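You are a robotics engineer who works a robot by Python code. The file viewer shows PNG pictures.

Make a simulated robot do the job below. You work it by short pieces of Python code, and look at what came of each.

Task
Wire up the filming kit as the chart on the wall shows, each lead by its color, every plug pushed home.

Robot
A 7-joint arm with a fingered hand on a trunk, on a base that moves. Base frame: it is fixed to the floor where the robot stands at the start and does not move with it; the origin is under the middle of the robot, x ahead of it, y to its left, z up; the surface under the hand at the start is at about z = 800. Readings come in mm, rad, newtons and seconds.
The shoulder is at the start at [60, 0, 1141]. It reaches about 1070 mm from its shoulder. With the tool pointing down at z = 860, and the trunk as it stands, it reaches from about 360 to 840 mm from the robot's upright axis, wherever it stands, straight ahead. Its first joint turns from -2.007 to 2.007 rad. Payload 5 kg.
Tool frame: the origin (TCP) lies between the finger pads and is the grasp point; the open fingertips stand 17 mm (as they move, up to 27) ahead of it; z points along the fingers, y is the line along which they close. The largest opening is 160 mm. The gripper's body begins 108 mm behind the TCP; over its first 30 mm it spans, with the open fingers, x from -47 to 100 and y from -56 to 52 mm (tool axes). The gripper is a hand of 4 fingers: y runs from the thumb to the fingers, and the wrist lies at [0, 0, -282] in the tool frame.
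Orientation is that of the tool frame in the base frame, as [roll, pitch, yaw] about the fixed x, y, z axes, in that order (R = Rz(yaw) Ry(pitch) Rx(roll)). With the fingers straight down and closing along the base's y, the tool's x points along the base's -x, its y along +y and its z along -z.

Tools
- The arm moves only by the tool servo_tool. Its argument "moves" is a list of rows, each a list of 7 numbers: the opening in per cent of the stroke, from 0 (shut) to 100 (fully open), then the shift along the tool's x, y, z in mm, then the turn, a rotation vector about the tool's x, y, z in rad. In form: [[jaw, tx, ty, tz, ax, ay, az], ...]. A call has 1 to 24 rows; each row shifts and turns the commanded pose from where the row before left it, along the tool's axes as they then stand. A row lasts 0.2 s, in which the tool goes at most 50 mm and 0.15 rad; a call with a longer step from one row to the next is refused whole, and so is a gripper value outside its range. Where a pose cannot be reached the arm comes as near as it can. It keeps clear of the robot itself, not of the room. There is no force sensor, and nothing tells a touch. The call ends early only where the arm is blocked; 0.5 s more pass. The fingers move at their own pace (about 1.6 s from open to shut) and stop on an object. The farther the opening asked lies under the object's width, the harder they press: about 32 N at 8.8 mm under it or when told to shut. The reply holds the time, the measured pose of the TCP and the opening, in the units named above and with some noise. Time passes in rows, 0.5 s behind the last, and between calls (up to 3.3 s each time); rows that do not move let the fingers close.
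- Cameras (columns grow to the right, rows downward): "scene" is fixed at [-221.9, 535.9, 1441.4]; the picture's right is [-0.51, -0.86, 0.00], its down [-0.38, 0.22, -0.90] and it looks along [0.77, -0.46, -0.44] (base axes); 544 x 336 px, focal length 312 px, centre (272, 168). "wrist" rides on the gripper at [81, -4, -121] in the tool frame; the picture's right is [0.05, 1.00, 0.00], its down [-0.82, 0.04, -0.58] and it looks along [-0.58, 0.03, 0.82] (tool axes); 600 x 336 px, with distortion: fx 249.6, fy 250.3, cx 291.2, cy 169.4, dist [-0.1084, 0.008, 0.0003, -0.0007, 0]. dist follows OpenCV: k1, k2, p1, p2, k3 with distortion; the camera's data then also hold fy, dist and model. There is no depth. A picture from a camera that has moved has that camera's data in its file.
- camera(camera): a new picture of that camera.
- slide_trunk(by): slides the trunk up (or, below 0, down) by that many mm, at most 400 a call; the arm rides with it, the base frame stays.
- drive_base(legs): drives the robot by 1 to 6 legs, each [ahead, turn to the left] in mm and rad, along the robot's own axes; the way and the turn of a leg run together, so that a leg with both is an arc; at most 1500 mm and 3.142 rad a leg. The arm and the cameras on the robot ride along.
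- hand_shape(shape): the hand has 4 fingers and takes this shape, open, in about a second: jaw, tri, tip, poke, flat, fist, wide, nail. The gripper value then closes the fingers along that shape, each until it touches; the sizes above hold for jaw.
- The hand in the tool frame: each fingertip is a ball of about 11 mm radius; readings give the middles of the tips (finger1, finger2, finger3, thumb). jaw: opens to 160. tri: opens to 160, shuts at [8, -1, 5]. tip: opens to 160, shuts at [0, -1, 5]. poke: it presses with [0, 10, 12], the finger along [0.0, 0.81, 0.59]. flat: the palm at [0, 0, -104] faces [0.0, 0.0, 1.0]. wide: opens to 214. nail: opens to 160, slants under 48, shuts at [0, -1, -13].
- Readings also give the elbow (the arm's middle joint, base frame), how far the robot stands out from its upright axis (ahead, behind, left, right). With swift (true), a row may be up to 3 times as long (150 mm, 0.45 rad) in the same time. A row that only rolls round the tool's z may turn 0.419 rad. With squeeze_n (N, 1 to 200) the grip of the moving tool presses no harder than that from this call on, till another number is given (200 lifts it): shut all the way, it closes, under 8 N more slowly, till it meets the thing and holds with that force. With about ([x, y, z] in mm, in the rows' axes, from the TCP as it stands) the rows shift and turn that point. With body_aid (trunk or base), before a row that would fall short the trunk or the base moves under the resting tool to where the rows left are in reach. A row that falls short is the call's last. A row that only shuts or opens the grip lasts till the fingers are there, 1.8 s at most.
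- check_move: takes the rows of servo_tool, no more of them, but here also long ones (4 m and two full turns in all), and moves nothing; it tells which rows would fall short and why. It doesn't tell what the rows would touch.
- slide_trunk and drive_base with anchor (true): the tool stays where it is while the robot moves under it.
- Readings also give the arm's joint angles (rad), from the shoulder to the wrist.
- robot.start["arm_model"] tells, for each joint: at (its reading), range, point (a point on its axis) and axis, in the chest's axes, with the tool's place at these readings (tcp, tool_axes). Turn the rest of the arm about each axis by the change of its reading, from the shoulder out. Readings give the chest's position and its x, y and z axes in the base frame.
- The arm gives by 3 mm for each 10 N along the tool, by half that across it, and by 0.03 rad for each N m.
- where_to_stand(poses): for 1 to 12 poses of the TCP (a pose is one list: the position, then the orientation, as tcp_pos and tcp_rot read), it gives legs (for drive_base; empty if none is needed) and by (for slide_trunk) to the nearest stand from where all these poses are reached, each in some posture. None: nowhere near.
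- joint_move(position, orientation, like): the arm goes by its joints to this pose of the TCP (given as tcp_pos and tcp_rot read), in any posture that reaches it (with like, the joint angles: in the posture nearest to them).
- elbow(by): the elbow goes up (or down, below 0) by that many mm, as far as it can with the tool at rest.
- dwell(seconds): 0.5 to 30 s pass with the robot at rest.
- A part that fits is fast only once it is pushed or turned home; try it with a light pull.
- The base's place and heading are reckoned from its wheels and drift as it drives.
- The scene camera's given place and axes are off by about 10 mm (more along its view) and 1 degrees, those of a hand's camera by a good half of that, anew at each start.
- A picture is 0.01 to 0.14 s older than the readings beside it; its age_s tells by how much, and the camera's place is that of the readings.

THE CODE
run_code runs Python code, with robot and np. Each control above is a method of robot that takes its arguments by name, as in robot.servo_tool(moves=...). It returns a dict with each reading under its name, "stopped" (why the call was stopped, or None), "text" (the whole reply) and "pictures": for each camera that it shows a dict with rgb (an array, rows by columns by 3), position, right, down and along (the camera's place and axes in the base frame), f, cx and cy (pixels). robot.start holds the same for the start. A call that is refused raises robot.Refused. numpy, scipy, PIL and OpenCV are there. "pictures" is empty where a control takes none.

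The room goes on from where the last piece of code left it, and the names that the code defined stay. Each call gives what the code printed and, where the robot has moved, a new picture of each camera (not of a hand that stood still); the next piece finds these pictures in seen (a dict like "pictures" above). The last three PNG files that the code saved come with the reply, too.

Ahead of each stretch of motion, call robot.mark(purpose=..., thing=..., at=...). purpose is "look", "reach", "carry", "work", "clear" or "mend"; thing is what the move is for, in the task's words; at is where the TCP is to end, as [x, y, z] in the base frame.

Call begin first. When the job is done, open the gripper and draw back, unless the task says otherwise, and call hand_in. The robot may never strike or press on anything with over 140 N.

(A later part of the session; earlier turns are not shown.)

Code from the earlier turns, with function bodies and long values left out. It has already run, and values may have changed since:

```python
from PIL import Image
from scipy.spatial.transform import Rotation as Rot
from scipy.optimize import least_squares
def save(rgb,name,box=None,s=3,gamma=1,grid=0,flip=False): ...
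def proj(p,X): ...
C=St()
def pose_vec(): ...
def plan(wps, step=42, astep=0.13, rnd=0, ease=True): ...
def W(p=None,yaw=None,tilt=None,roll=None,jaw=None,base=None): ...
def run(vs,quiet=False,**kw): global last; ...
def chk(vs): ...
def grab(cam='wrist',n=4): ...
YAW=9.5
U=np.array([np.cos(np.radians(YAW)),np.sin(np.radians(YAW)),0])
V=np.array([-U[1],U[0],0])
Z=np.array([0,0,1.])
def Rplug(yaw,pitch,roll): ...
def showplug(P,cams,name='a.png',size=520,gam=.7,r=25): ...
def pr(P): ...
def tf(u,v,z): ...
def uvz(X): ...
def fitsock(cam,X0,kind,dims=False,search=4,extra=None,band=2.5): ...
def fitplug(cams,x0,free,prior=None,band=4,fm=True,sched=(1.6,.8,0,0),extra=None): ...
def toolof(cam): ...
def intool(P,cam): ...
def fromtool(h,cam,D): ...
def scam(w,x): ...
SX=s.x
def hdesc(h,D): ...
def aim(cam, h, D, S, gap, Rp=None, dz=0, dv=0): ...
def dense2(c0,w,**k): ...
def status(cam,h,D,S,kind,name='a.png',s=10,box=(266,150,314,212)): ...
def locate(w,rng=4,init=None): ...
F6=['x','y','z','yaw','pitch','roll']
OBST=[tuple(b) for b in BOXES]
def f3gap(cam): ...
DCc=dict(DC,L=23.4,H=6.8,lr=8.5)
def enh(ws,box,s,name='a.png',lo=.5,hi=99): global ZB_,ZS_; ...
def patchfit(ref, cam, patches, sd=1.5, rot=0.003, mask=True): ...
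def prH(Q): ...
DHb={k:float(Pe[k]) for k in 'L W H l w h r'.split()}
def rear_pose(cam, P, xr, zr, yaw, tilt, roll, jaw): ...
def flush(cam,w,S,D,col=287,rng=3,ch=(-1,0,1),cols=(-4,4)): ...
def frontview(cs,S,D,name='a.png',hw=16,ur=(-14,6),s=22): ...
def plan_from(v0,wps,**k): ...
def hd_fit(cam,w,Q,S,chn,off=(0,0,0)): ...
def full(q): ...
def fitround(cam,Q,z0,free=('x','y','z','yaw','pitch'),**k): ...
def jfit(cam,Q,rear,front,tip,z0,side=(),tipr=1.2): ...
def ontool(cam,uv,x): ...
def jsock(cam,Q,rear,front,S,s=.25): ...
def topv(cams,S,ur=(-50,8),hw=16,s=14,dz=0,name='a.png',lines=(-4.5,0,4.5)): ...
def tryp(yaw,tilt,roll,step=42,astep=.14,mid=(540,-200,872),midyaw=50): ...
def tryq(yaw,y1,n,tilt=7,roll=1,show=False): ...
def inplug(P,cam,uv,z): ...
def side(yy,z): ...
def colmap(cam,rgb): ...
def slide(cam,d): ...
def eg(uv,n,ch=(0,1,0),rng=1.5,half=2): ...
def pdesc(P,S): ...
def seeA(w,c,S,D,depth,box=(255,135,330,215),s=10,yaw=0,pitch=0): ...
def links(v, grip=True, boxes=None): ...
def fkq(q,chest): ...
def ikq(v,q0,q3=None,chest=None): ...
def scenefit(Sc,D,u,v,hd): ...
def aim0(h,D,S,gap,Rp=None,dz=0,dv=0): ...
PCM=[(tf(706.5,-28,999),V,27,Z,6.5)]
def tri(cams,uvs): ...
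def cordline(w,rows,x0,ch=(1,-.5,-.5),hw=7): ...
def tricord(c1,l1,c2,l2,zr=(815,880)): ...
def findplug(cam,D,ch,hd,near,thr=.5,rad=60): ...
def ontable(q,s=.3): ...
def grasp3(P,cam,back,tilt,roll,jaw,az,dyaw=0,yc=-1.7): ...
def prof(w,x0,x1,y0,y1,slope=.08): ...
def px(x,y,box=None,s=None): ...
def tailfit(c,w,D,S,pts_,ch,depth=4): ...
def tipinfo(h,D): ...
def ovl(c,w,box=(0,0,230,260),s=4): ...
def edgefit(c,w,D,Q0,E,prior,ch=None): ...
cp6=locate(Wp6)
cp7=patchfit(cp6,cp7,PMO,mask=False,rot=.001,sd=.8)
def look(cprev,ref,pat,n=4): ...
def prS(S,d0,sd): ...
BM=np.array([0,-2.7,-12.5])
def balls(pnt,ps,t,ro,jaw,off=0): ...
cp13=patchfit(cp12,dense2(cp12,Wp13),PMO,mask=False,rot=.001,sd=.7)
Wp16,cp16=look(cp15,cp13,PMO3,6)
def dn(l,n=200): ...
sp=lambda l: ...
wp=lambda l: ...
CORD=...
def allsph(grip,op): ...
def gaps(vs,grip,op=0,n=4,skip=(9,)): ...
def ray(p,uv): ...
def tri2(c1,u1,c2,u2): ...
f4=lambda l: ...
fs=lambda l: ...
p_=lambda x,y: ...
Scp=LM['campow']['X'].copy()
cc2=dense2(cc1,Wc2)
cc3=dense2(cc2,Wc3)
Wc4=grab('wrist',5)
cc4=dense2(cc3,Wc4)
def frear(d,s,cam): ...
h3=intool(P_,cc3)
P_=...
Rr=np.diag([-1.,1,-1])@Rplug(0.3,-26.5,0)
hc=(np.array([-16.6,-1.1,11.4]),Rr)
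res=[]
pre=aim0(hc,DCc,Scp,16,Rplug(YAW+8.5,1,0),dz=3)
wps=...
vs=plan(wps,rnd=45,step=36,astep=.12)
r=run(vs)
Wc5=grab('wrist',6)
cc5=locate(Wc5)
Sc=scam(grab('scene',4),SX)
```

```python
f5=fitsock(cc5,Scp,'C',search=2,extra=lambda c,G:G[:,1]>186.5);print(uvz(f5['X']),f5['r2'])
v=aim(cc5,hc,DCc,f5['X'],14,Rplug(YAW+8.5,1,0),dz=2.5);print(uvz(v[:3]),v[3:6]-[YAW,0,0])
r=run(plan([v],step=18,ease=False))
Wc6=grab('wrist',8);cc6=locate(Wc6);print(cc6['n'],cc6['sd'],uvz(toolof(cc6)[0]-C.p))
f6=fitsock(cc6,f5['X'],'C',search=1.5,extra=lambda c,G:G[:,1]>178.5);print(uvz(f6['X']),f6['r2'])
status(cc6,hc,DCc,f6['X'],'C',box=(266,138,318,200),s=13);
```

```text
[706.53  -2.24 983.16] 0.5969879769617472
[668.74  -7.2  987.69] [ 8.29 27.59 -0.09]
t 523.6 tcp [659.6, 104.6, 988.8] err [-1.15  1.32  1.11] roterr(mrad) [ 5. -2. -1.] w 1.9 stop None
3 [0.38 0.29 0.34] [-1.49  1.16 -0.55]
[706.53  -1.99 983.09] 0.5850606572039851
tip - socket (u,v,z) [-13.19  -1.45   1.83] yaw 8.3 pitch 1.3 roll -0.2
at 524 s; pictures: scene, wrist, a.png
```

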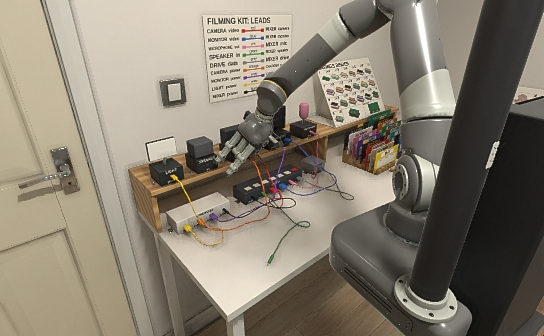

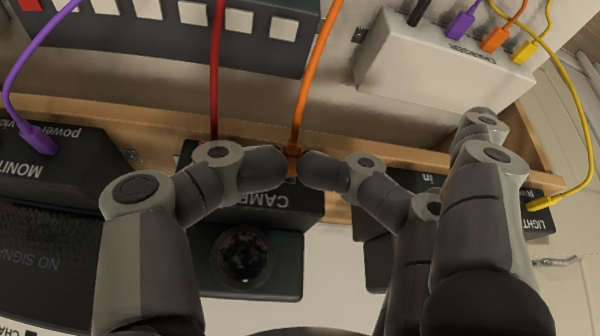

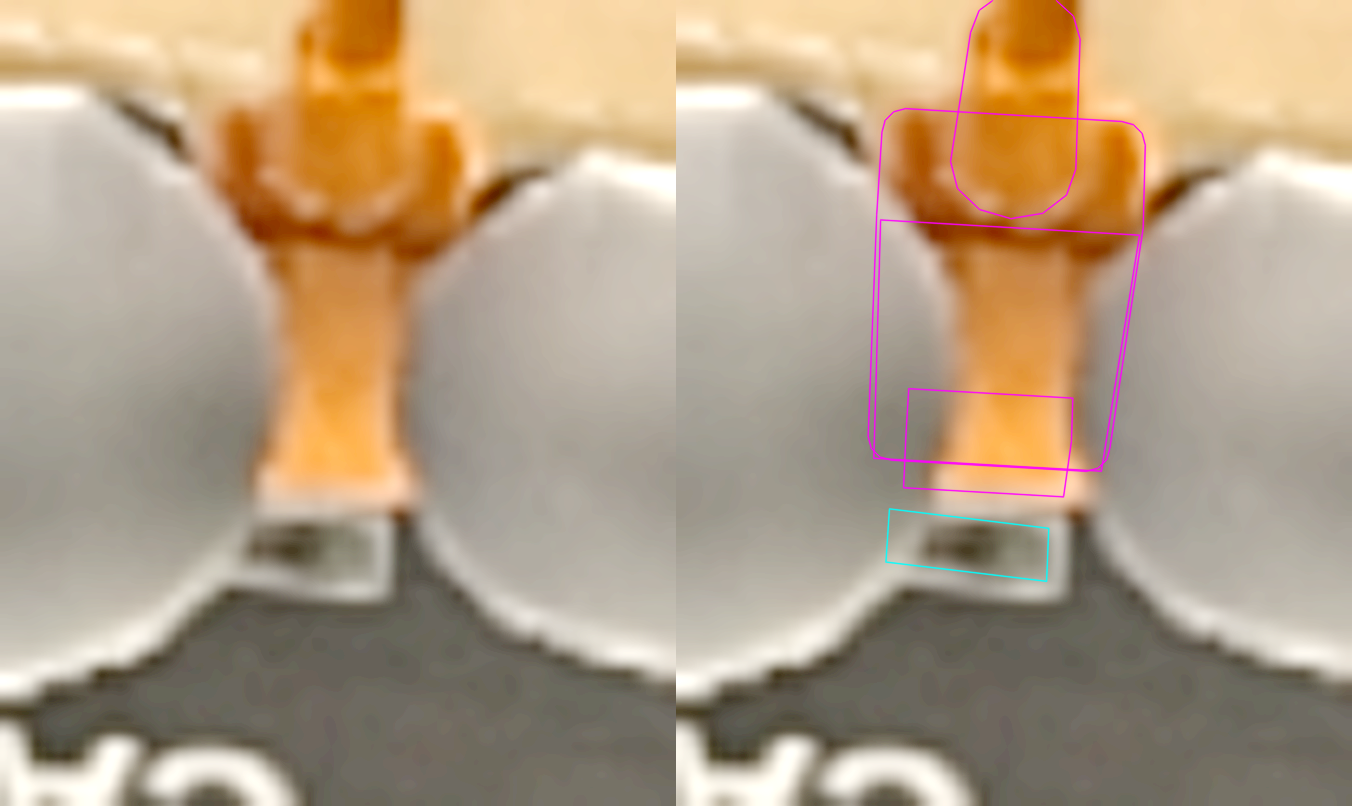

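```python
np.set_printoptions(linewidth=250)
for w_ in(Wc5,Wc6):
    g=w_['rgb']@[.3,.59,.11];print('   ',np.arange(280,303))
    for y in range(170,187 if w_ is Wc6 else 181): print(y,g[y,280:303].round().astype(int))
P_=fromtool(hc,cc6,DCc)
for n_,p in(('tip top l',(6.2,-4.2,1.25)),('tip top r',(6.2,4.2,1.25)),('front top l',(-.35,-6.1,3.05)),('front top r',(-.35,6.1,3.05))): print(n_,proj(cc6,P_['pos']+P_['R']@p))
Image.fromarray(np.hstack([save(w_['rgb'],None,(276,164,306,198),20,.7) for w_ in(Wc5,Wc6)])).save('a.png')
Image.fromarray(np.hstack([save(w_['rgb'],None,(276,164,306,198),20,.7) for w_ in(cp6,cp7)])).save('b.png')
```

```text
[280 281 282 283 284 285 286 287 288 289 290 291 292 293 294 295 296 297 298 299 300 301 302]
170 [27 26 25 25 25 25 28 45 61 68 66 61 62 64 68 65 31 24 26 29 31 32 33]
171 [27 25 25 24 25 23 27 49 67 69 67 67 65 67 69 66 32 25 26 28 31 32 33]
172 [26 26 26 25 25 24 30 53 70 70 67 70 69 68 70 68 38 28 27 29 29 31 33]
173 [26 26 26 26 25 25 40 61 71 68 67 69 70 69 68 70 54 34 27 30 31 31 34]
174 [27 26 27 26 26 29 56 71 73 70 69 71 71 70 71 74 67 41 30 31 33 33 35]
175 [28 28 28 28 28 35 72 90 91 88 86 86 87 89 92 95 77 49 35 32 33 33 35]
176 [ 29  30  30  31  33  38  62  83  97 100  96  85  84  90 100 107  80  60  45  36  35  35  37]
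177 [33 32 33 35 37 36 29 46 71 85 78 56 49 57 75 89 69 67 54 41 38 38 38]
178 [34 35 36 40 43 32 21 20 23 26 24 20 19 20 26 36 38 42 46 48 44 40 40]
179 [37 39 42 46 45 26 21 20 20 20 20 20 20 20 21 22 24 25 35 47 53 44 41]
180 [40 44 51 53 40 23 22 22 21 22 22 22 22 22 22 22 22 21 26 42 59 52 46]
    [280 281 282 283 284 285 286 287 288 289 290 291 292 293 294 295 296 297 298 299 300 301 302]
170 [29 27 26 26 26 25 27 39 50 53 54 50 51 53 55 52 30 25 27 30 32 33 33]
171 [27 27 25 25 25 24 27 42 54 55 56 55 53 55 56 54 32 26 26 29 32 33 34]
172 [28 26 26 25 25 24 27 43 55 56 56 58 57 56 56 56 37 28 27 28 31 32 34]
173 [27 26 27 26 25 25 35 49 57 56 54 57 57 56 57 59 52 34 27 30 31 31 34]
174 [28 27 26 27 26 27 51 58 57 55 55 56 57 56 57 61 63 41 30 30 32 32 33]
175 [29 28 27 27 27 30 53 59 56 54 54 57 59 61 64 67 68 49 36 32 32 34 34]
176 [30 30 29 29 30 34 51 56 55 54 52 56 56 57 58 59 50 42 37 34 34 34 35]
177 [32 32 32 32 34 36 46 49 49 49 46 48 44 42 41 39 19 21 31 38 35 35 36]
178 [33 33 33 35 38 31 28 25 20 18 22 27 29 36 45 48 19 14 31 43 39 36 36]
179 [36 35 38 41 39 23 21 18 15 15 18 23 26 27 35 46 19 14 27 40 46 40 38]
180 [38 40 46 45 34 19 18 13 11 14 18 27 28 28 33 44 19 15 19 34 49 46 41]
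181 [43 49 54 52 41 33 32 26 21 20 24 28 31 31 35 43 19 15 15 24 39 48 46]
182 [53 57 54 47 44 45 44 41 35 31 31 33 38 40 41 41 18 15 15 16 22 42 48]
183 [63 56 35 18 16 19 23 26 29 32 38 43 51 54 49 36 18 17 19 17 16 19 40]
184 [49 30 17 14 14 15 14 14 15 16 17 19 20 21 21 18 16 17 18 18 16 16 22]
185 [29 17 14 15 16 16 15 15 16 15 16 16 16 16 16 17 18 18 18 19 18 18 17]
186 [17 15 16 16 16 16 17 17 17 16 18 17 17 17 18 18 18 18 19 19 19 18 18]
tip top l [283.   175.02]
tip top r [295.31 175.72]
front top l [280.17 172.74]
front top r [298.76 173.8 ]
at 524 s; pictures: a.png, b.png
```

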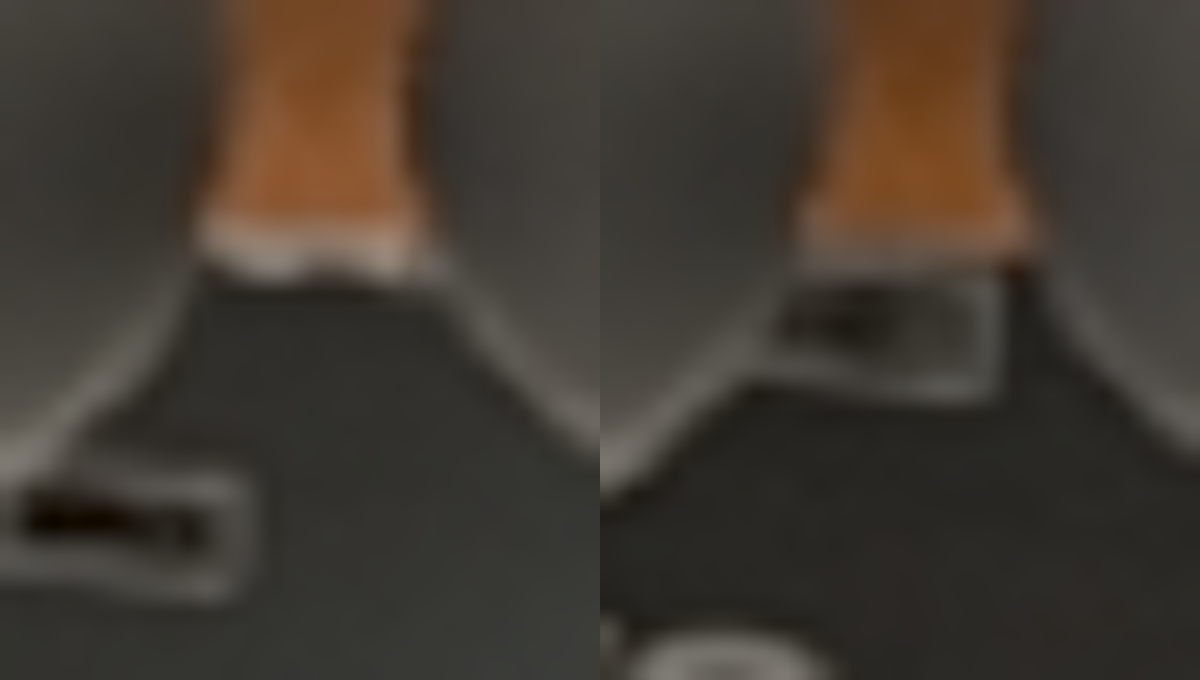

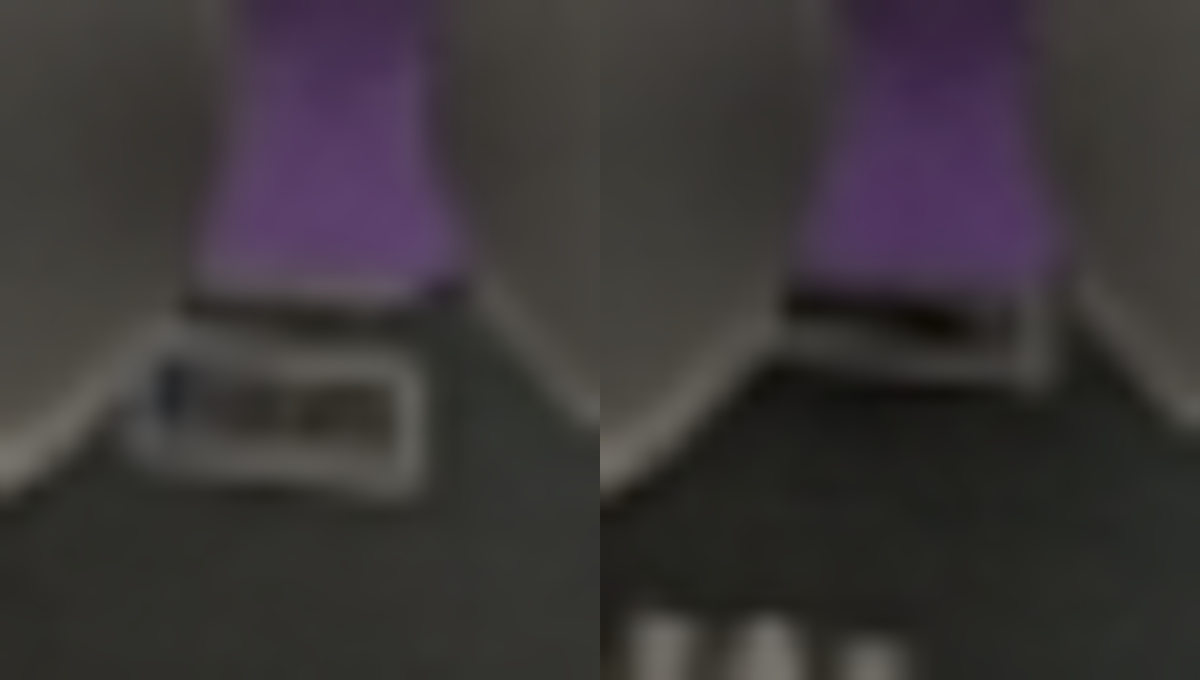

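```python
E=dict(rb=[(284,145.8),(299.3,146.9)],rt=[(287,155.1),(297.8,156.0)],ft=[(291.5,174.6)],tip=[(291,177.0)],nr=[(295.6,176.3)])
def pry(y0,cam): return lambda Q:[(intool(dict(Q,pos=pr(Q)[0],R=pr(Q)[1]),cam)[0][1]-y0)/.2]
P_,hc2=edgefit(cc6,Wc6,DCc,fromtool(hc,cc6,DCc),E,lambda q:frear(4.8,.1,cc6)(q)+pry(-1.0,cc6)(q));Sp=f6['X'].copy();pdesc(P_,Sp)
PCC=[(tf(706.5,-16,999),V,15,Z,6.5)];print([np.round(proj(cc6,PCC[0][0]+V*s_)) for s_ in(-15,15)],PCM)
TIP=hc2[0]+hc2[1][:,0]*6.2
va=aim(cc6,hc2,DCc,Sp,3.5,Rplug(YAW+8.5,1,0),dz=1.0);print(uvz(va[:3]),va[3:6]-[YAW,0,0],f3gap(cc6))
status(cc6,hc2,DCc,Sp,'C',box=(266,138,318,200),s=13);
```

```text
front [-16.88  -0.95  10.38] tip [-22.51  -0.96  12.98] rel yaw -0.1 pitch -24.8 roll 0.3
nail tip: from rear 4.8, under top 2.2, off-centre -0.8
[ 0.8  0.7 -0.4 -0.9  0.  -0.2  0.3  0.1 -0.1  0.3  0.2] {'x': 0.11, 'y': 0.14, 'z': 0.15, 'yaw': 0.58, 'pitch': 0.44, 'roll': 0.85}
front [-19.57  -2.23   2.73] tip [-13.44  -1.37   3.05] rear [663.81  -7.45 984.61] yaw 7.9 pitch 3.0 roll 0.3
[array([246., 195.]), array([288., 200.])] [(array([701.43,  88.99, 999.  ]), array([-0.17,  0.99,  0.  ]), 27, array([0., 0., 1.]), 6.5)]
[678.79  -6.57 986.46] [ 8.85 25.63 -0.37] (array([ 679.8,  100.6, 1000.5]), np.float64(15.8))
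tip - socket (u,v,z) [-13.44  -1.37   3.05] yaw 7.9 pitch 3.0 roll 0.3
at 524 s; pictures: a.png
```

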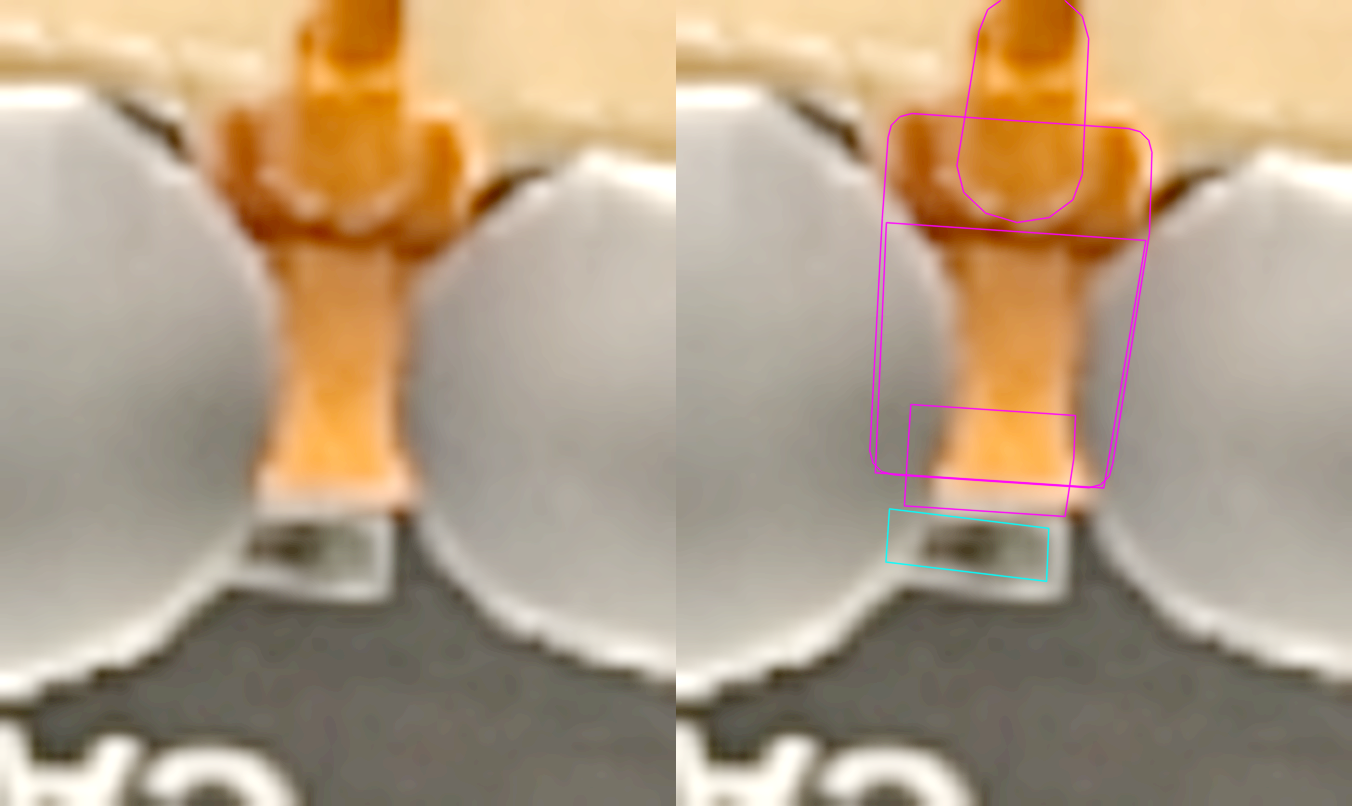

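```python
robot.mark(purpose='work',thing='orange plug into CAMERA power',at=list(tf(684,-5,985).round()))
r=run([va])
Wc7,cc7=look(cc6,cc6,PCC,5);status(cc7,hc2,DCc,Sp,'C',box=(266,138,318,200),s=13);
Image.fromarray(save(Wc7['rgb'],None,(276,164,306,198),20,.7)).save('b.png');print(uvz(toolof(locate(Wc7))[0]-C.p))
```

```text
t 524.2 tcp [669.2, 106.8, 986.6] err [-1.36  1.25  0.14] roterr(mrad) [ 6. -1.  3.] w 1.9 stop None
[0.84] tip moved [ 8.9   0.46 -2.25] off [-2.55  0.62 -0.66] rep [-1.1  1.5  0.1] f3 (array([687.6, 100.9, 997.9]), np.float64(8.0)) w 1.9
tip - socket (u,v,z) [-4.54 -0.91  0.8 ] yaw 8.8 pitch 0.9 roll 0.1
[-2.2   0.53 -0.31]
at 524 s; pictures: scene, wrist, a.png, b.png
```

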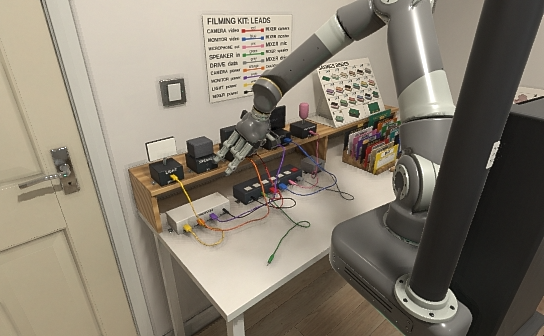

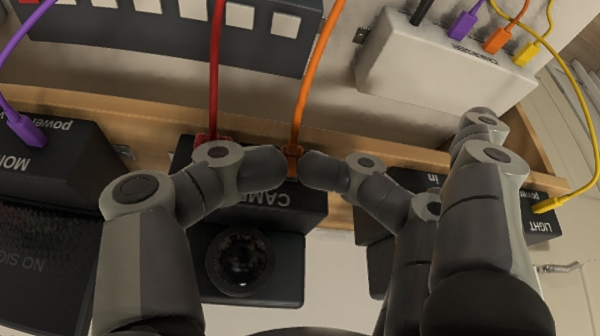

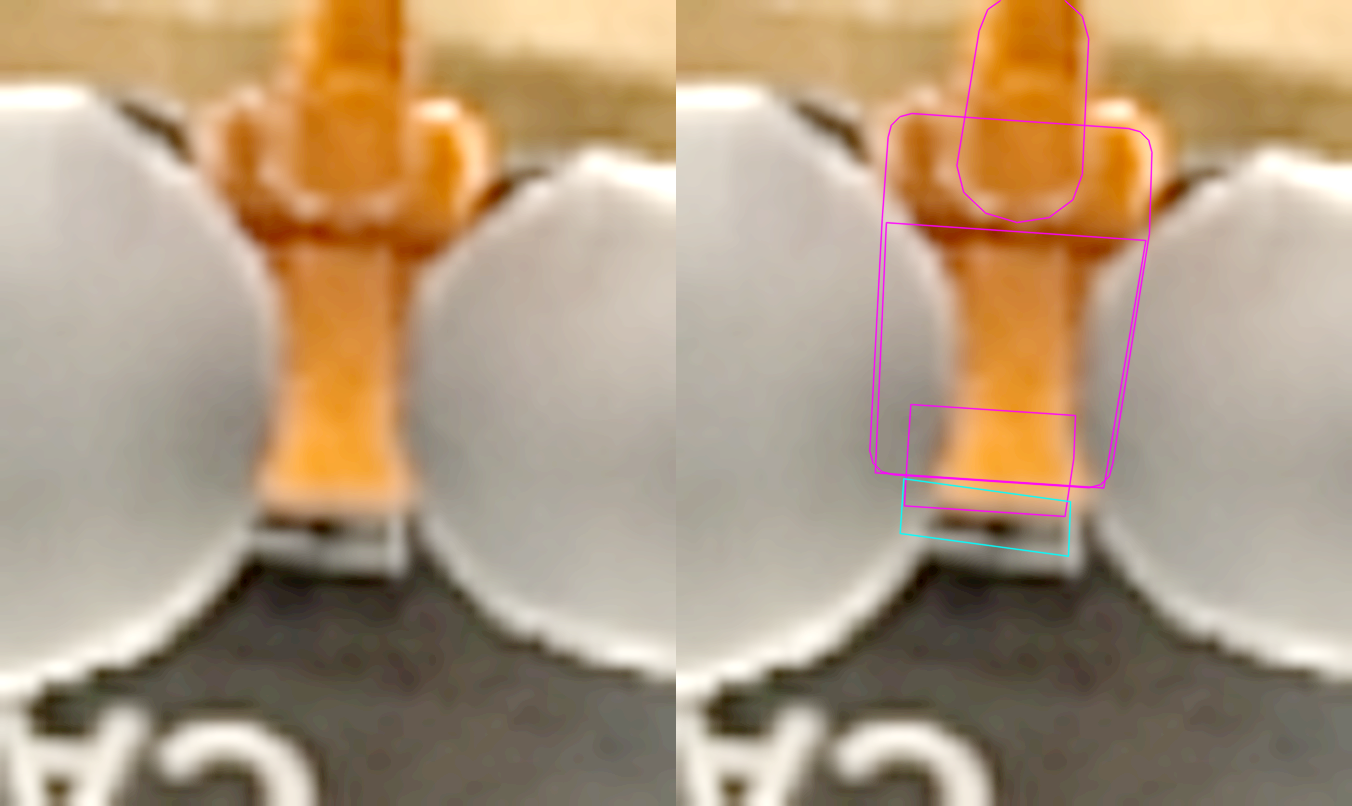

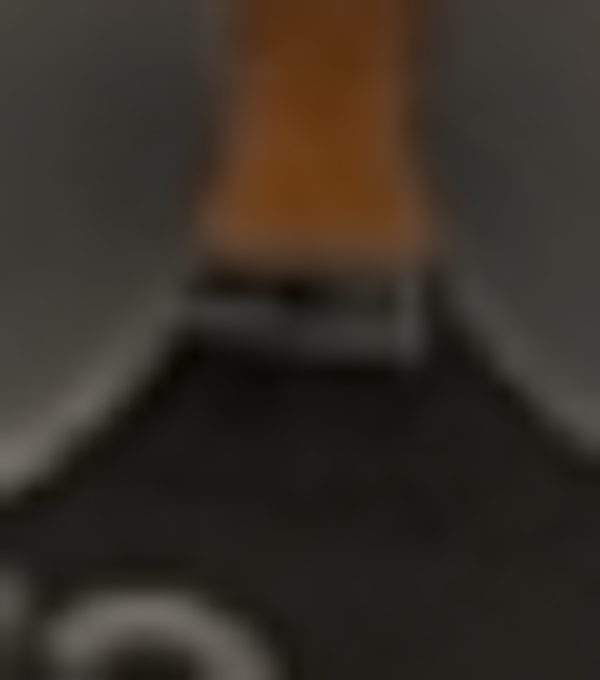

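```python
v0=pose_vec();r=run([W(v0[:3]+tf(3.6,.9,-.4))])
Wc8,cc8=look(cc7,cc6,PCC,5);status(cc8,hc2,DCc,Sp,'C',box=(266,138,318,200),s=13);
Image.fromarray(np.hstack([save(w_['rgb'],None,(276,164,306,198),20,.6) for w_ in(Wc7,Wc8)])).save('b.png')
```

```text
t 524.7 tcp [672.5, 107.9, 986.3] err [-1.47  0.87  0.24] roterr(mrad) [6. 0. 1.] w 2.3 stop None
[0.77] tip moved [ 2.73  0.88 -0.37] off [-3.43  0.64 -0.62] rep [-1.3  1.1  0.2] f3 (array([690.5, 101.8, 997.5]), np.float64(5.1)) w 2.3
tip - socket (u,v,z) [-1.81 -0.04  0.43] yaw 8.7 pitch 0.9 roll 0.1
at 525 s; pictures: scene, wrist, a.png, b.png
```

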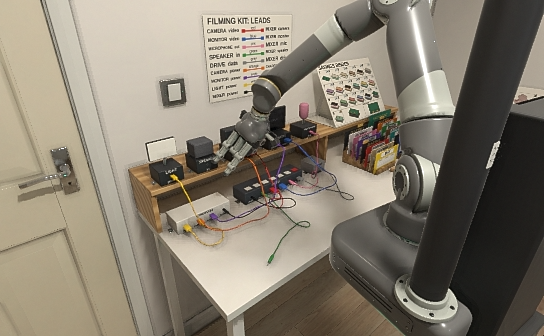

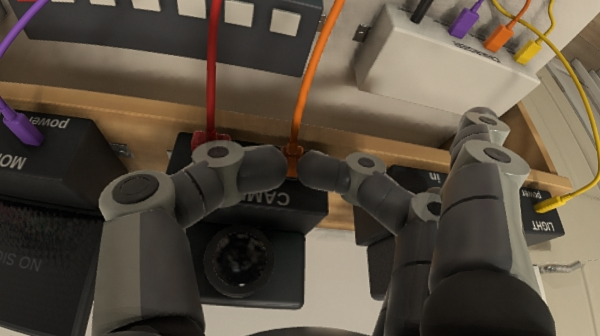

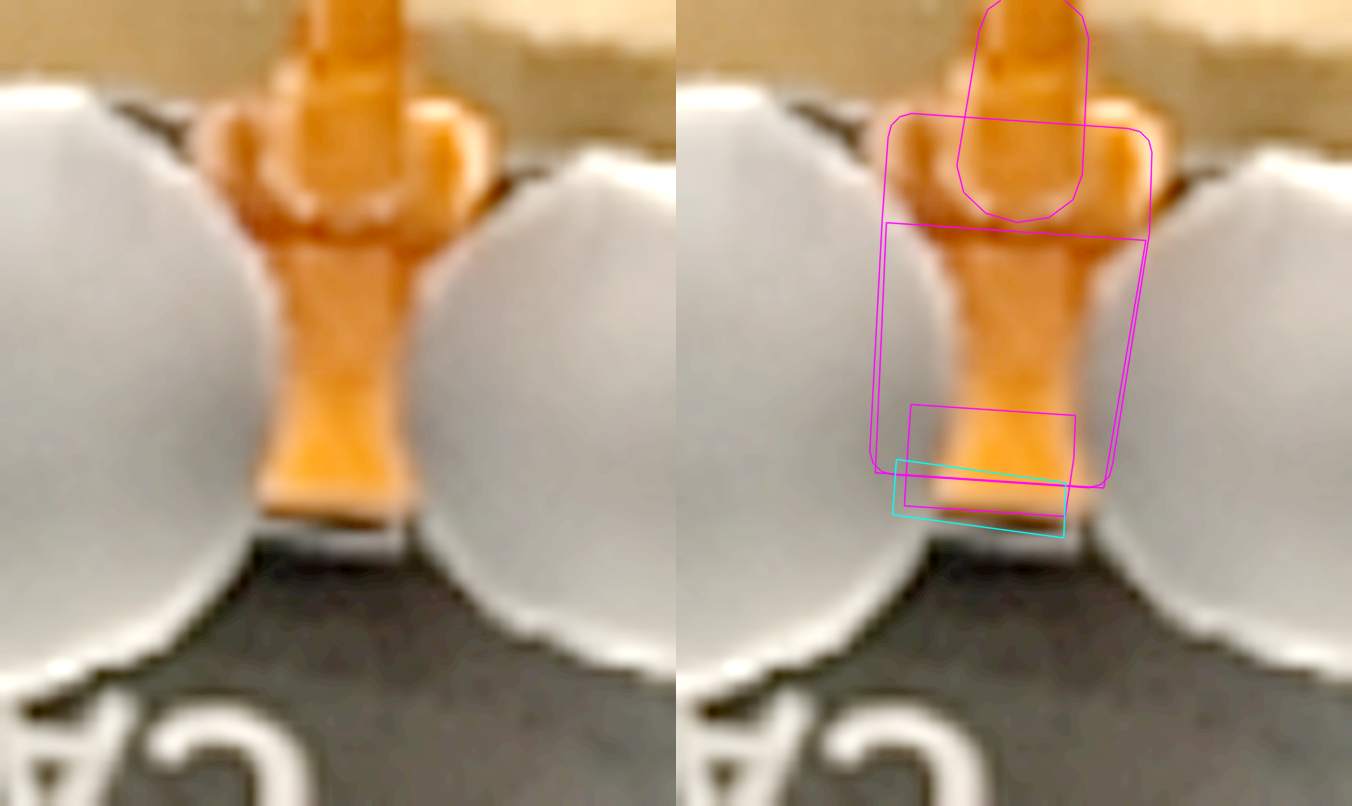

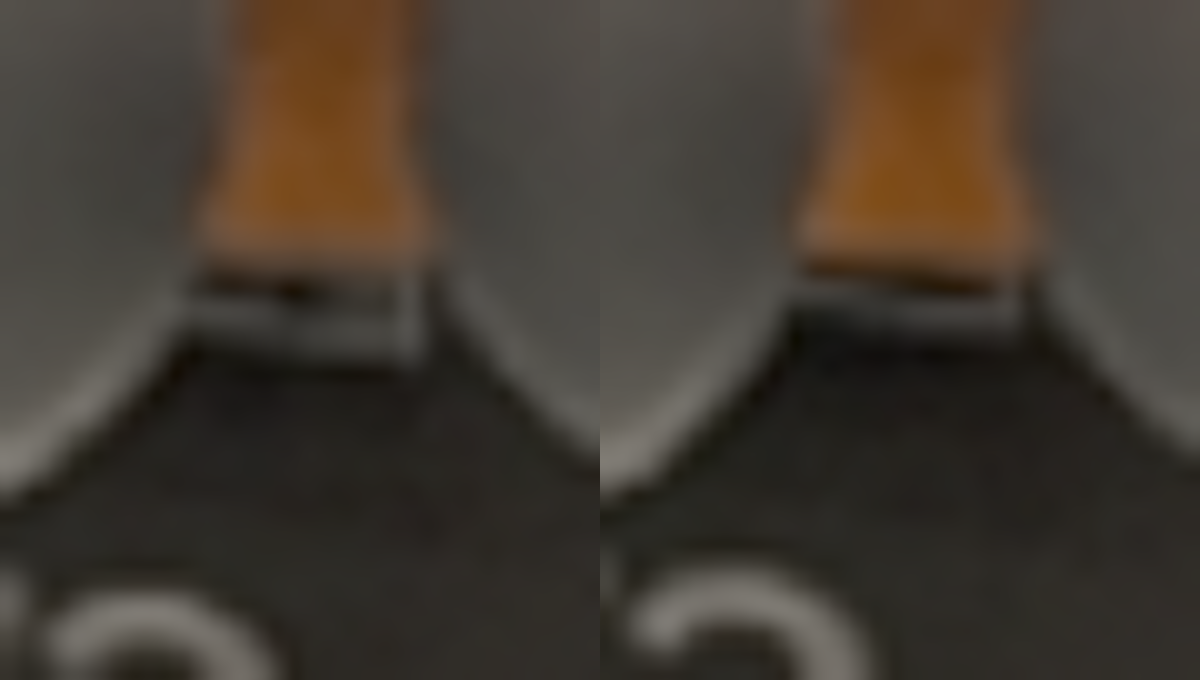

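```python
v0=pose_vec();r=run([W(v0[:3]+tf(2,.15,-.3)),W(v0[:3]+tf(4.8,.3,-.4))]);print(r['fingertips'])
Wc9,cc9=look(cc8,cc6,PCC,4);status(cc9,hc2,DCc,Sp,'C',box=(266,138,318,200),s=13);
Image.fromarray(np.hstack([save(w_['rgb'],None,(276,164,306,198),20,.6) for w_ in(Wc8,Wc9)])).save('b.png')
```

```text
t 525.6 tcp [675.7, 108.7, 986.5] err [-2.95  0.58  0.84] roterr(mrad) [6. 2. 1.] w 2.3 stop None
[[30.2, 104.5, -0.1], [0.1, 11.5, -10.1], [-30.4, 103.8, 0.9], [0.2, -15.5, -12.7]]
[0.71] tip moved [5.3  0.15 0.51] off [-2.93  0.45  0.26] rep [-2.8  1.1  0.8] f3 (array([695.7, 102. , 998. ]), np.float64(-0.1)) w 2.3
tip - socket (u,v,z) [3.49 0.11 0.94] yaw 8.8 pitch 1.0 roll 0.1
at 526 s; pictures: scene, wrist, a.png, b.png
```

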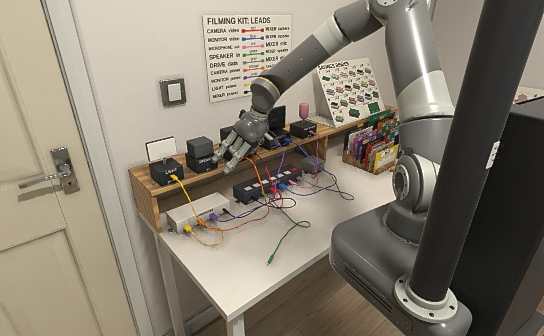

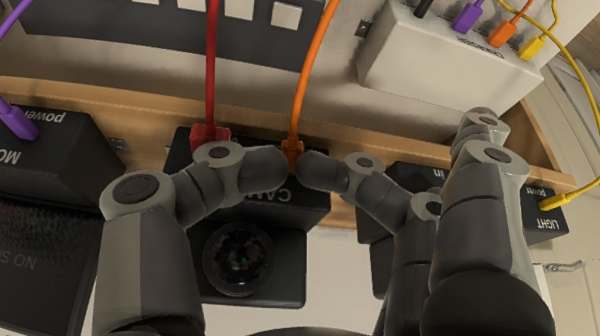

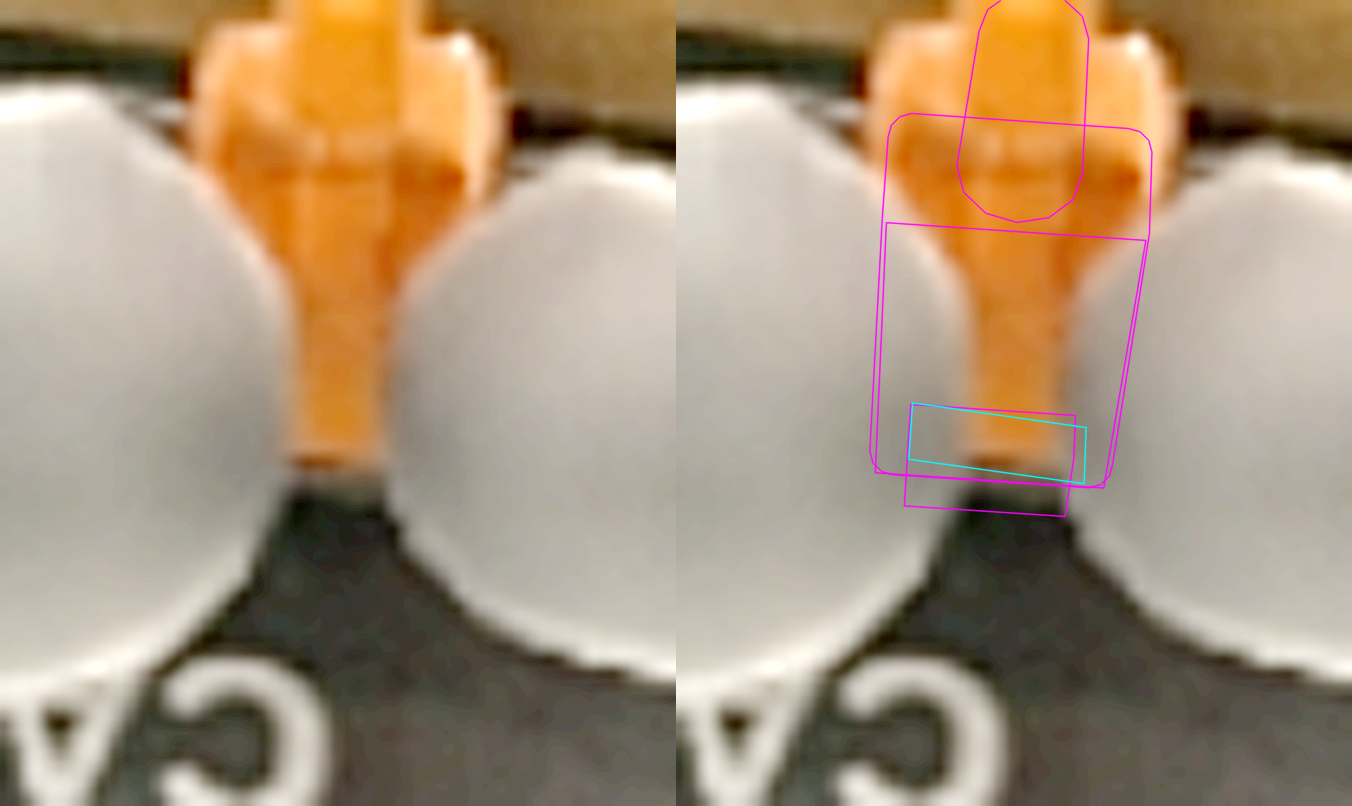

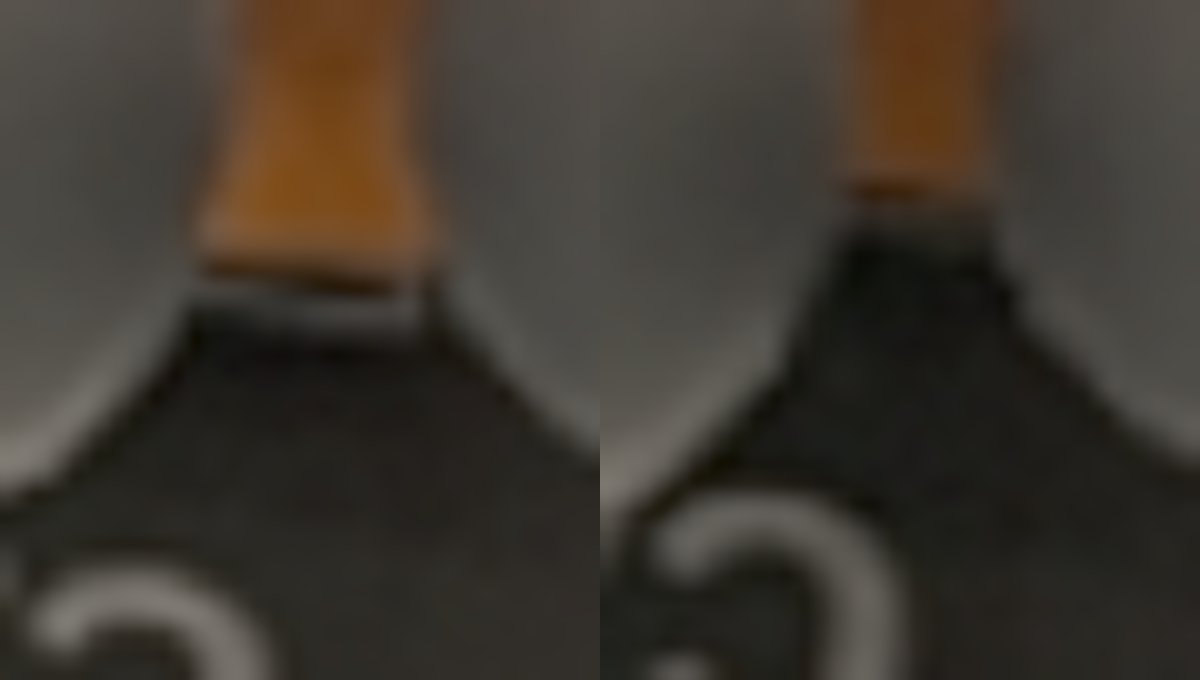

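```python
fr=[dict(rgb=x.astype(np.float32)) for x in Wc9['all']]+[dict(rgb=np.asarray(seen['wrist']['rgb'],np.float32))]
enh(fr,(272,118,312,195),8)
rr_=robot.camera(camera='wrist');print({k:v for k,v in rr_.items() if k not in('pictures','text')})
Wc10=grab('wrist',4);enh([Wc8,Wc9,Wc10],(266,112,318,195),10,'b.png')
Sc=scam(grab('scene',6),SX);save(Sc['rgb'],'c.png',(225,130,275,175),22,.6)
```

```text
{'stopped': None, 'taken': ''}
at 526 s; pictures: a.png, b.png, c.png
```

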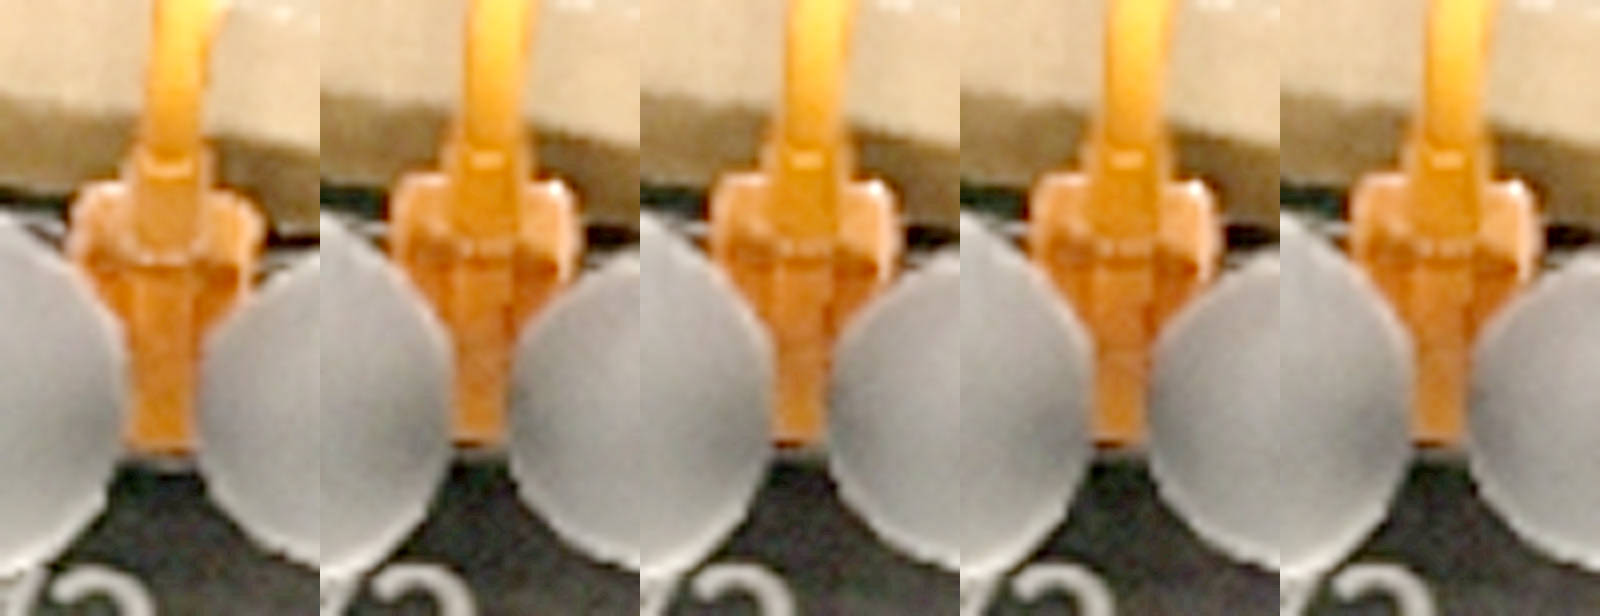

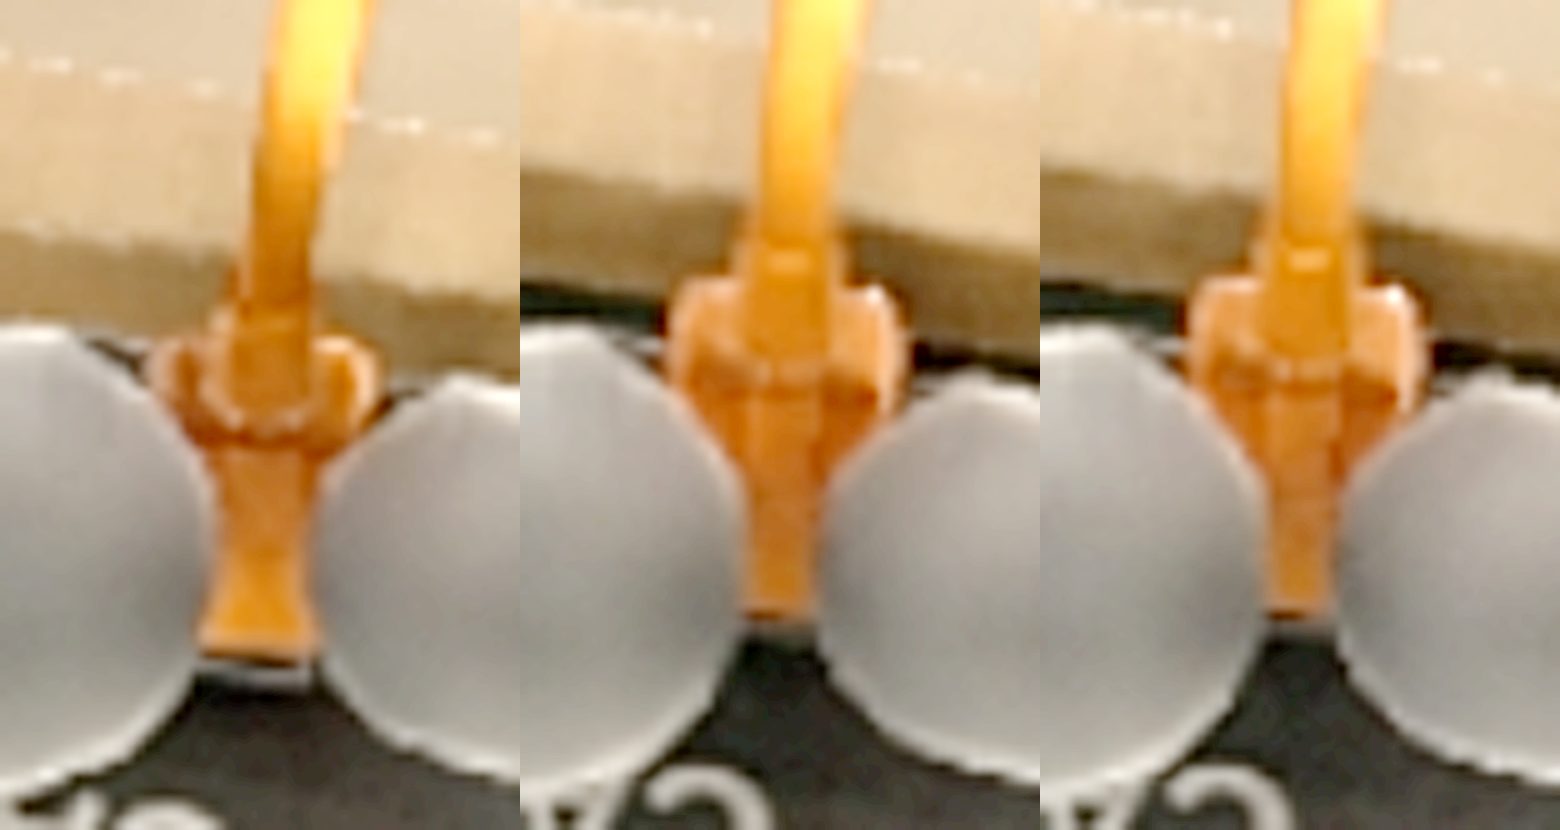

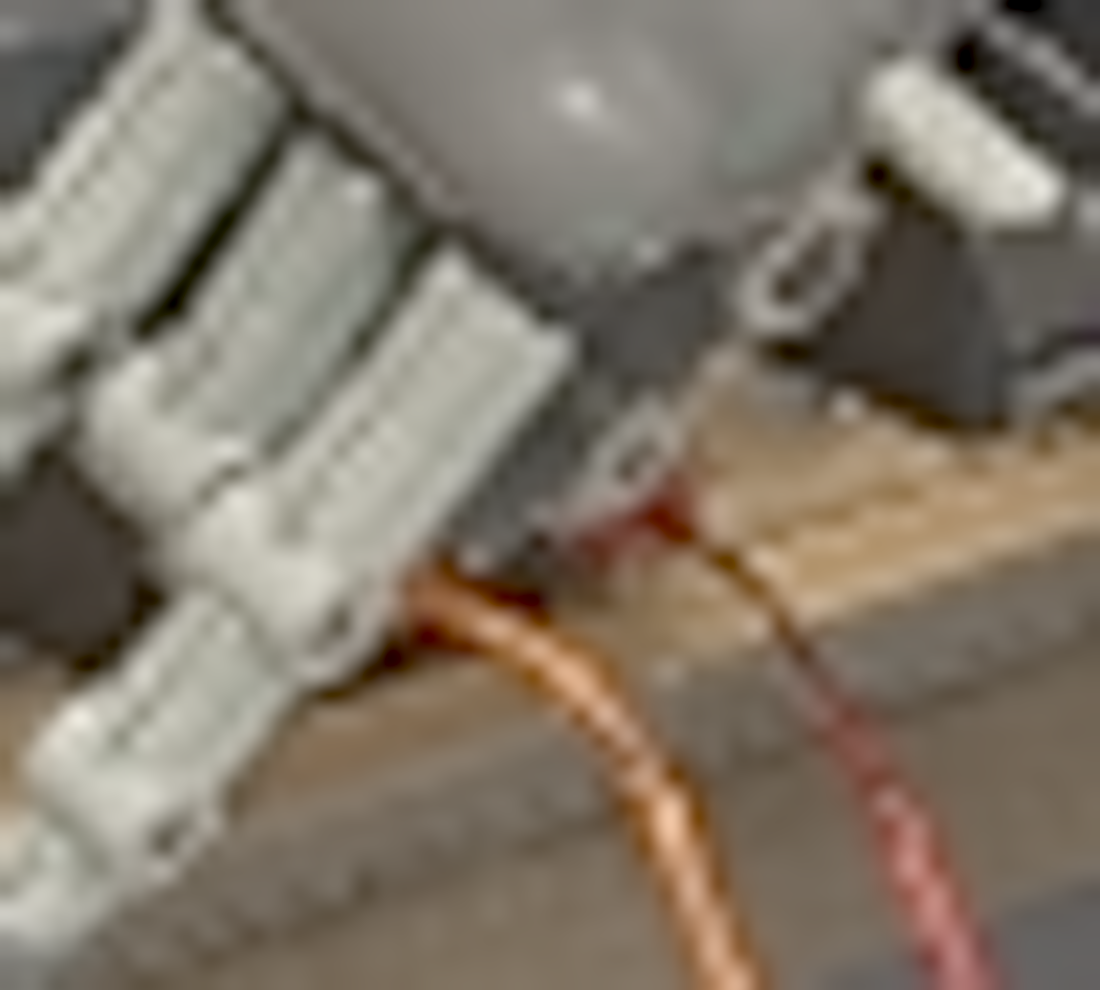

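```python
cc10=patchfit(cc6,dense2(cc8,Wc10),[(tf(706.5,-12,1000),V,11,Z,6.5)],mask=False,rot=.001,sd=.8);print(cc10['ncc'],uvz(toolof(cc10)[0]),uvz(toolof(locate(Wc10))[0]),uvz(C.p))
g=Wc10['rgb']@[.3,.59,.11];print(np.arange(166,180));print(g[166:180,289:293].mean(1).round(1));g=Wc8['rgb']@[.3,.59,.11];print(np.arange(170,184));print(g[170:184,289:293].mean(1).round(1))
B=(266,112,318,195);p_=lambda x,y:px(x-1040,y,B,10)
E=dict(rb=[p_(1215,277),p_(1390,285)],rt=[p_(1240,368),p_(1370,378)],l=[p_(1190,350)],r=[p_(1420,370)])
for d0 in(1,2,3):
    P_,h_=edgefit(cc10,Wc10,DCc,fromtool(hc2,cc10,DCc),E,prS(Sp,d0,.1));pdesc(P_,Sp);print('ft',proj(cc10,P_['pos']+P_['R']@[-.35,0,3.05]),'rim',proj(cc10,Sp+Z*1.65))
    if d0==2: Ph=P_
showplug(Ph,[cc10],'a.png',700,r=30)
pt,Rt=toolof(cp16);tp=lambda X:proj(cp16,pt+np.array(X)@Rt.T)
def kres(x):
    y,z,r,hx=x;a=np.linspace(0,2*np.pi,90);n=tp(np.c_[np.full(90,hx),y+r*np.cos(a),z+r*np.sin(a)]);f=tp(np.c_[np.full(90,-hx),y+r*np.cos(a),z+r*np.sin(a)])
    return [n[:,0].min()-499/2.5,n[:,0].max()-629/2.5,n[:,1].min()-354/2.5,n[:,1].max()-420/2.5,f[:,1].max()-523/2.5]
s=least_squares(kres,[-39,-22,12.5,12.5]);print(s.x,s.fun,DHb)
```

```text
[0.75] [684.52  -4.86 985.9 ] [684.63  -4.77 986.07] [687.19  -5.37 985.66]
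[166 167 168 169 170 171 172 173 174 175 176 177 178 179]
[27.1 27.7 28.3 28.8 29.2 30.1 28.6 10.8 13.7  8.3  3.   3.6  4.2  4.2]
[170 171 172 173 174 175 176 177 178 179 180 181 182 183]
[42.2 43.9 44.4 44.6 45.  46.3 37.2 17.3 12.2 20.9 11.   3.3  4.2  6.1]
front [-13.76  -0.67  10.49] tip [-19.53  -0.57  12.77] rel yaw 1.0 pitch -21.5 roll 0.8
nail tip: from rear 7.8, under top -0.1, off-centre -0.8
[ 1.4  2.3 -0.8 -1.6 -3.5  3.6 -0.1 -0.9  0.1 -0.5] {'x': 0.1, 'y': 0.25, 'z': 0.24, 'yaw': 0.6, 'pitch': 0.68, 'roll': 1.16}
front [-5.14 -0.93 -0.65] tip [ 0.95  0.13 -0.18] rear [678.39  -6.88 980.7 ] yaw 9.8 pitch 4.3 roll 0.1
ft [290.37 170.32] rim [290.17 173.6 ]
front [-14.61  -0.66  11.05] tip [-20.44  -0.57  13.18] rel yaw 0.9 pitch -20.0 roll 0.8
nail tip: from rear 6.9, under top -0.8, off-centre -0.8
[ 1.9  2.8 -1.2 -1.9 -3.8  3.9 -0.2 -1.2  0.1 -0.6] {'x': 0.1, 'y': 0.26, 'z': 0.24, 'yaw': 0.62, 'pitch': 0.72, 'roll': 1.17}
front [-4.14 -0.77 -0.78] tip [ 1.94  0.28 -0.16] rear [679.43  -6.69 979.96] yaw 9.7 pitch 5.8 roll 0.2
ft [290.31 170.82] rim [290.17 173.6 ]
front [-15.48  -0.66  11.59] tip [-21.36  -0.58  13.56] rel yaw 0.8 pitch -18.4 roll 0.8
nail tip: from rear 6.0, under top -1.4, off-centre -0.8
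[ 2.4  3.4 -1.6 -2.2 -4.1  4.2 -0.3 -1.6  0.1 -0.8] {'x': 0.1, 'y': 0.26, 'z': 0.25, 'yaw': 0.65, 'pitch': 0.76, 'roll': 1.19}
front [-3.14 -0.61 -0.89] tip [ 2.92  0.42 -0.1 ] rear [680.5   -6.49 979.21] yaw 9.6 pitch 7.3 roll 0.2
ft [290.24 171.33] rim [290.17 173.6 ]
[-33.74 -20.31  12.45  12.69] [ 0.14 -0.15 -0.3   0.25  0.  ] {'L': 28.5, 'W': 20.2, 'H': 11.1, 'l': 8.5, 'w': 13.743473570931563, 'h': 4.5, 'r': 1.2}
at 526 s; pictures: a.png
```

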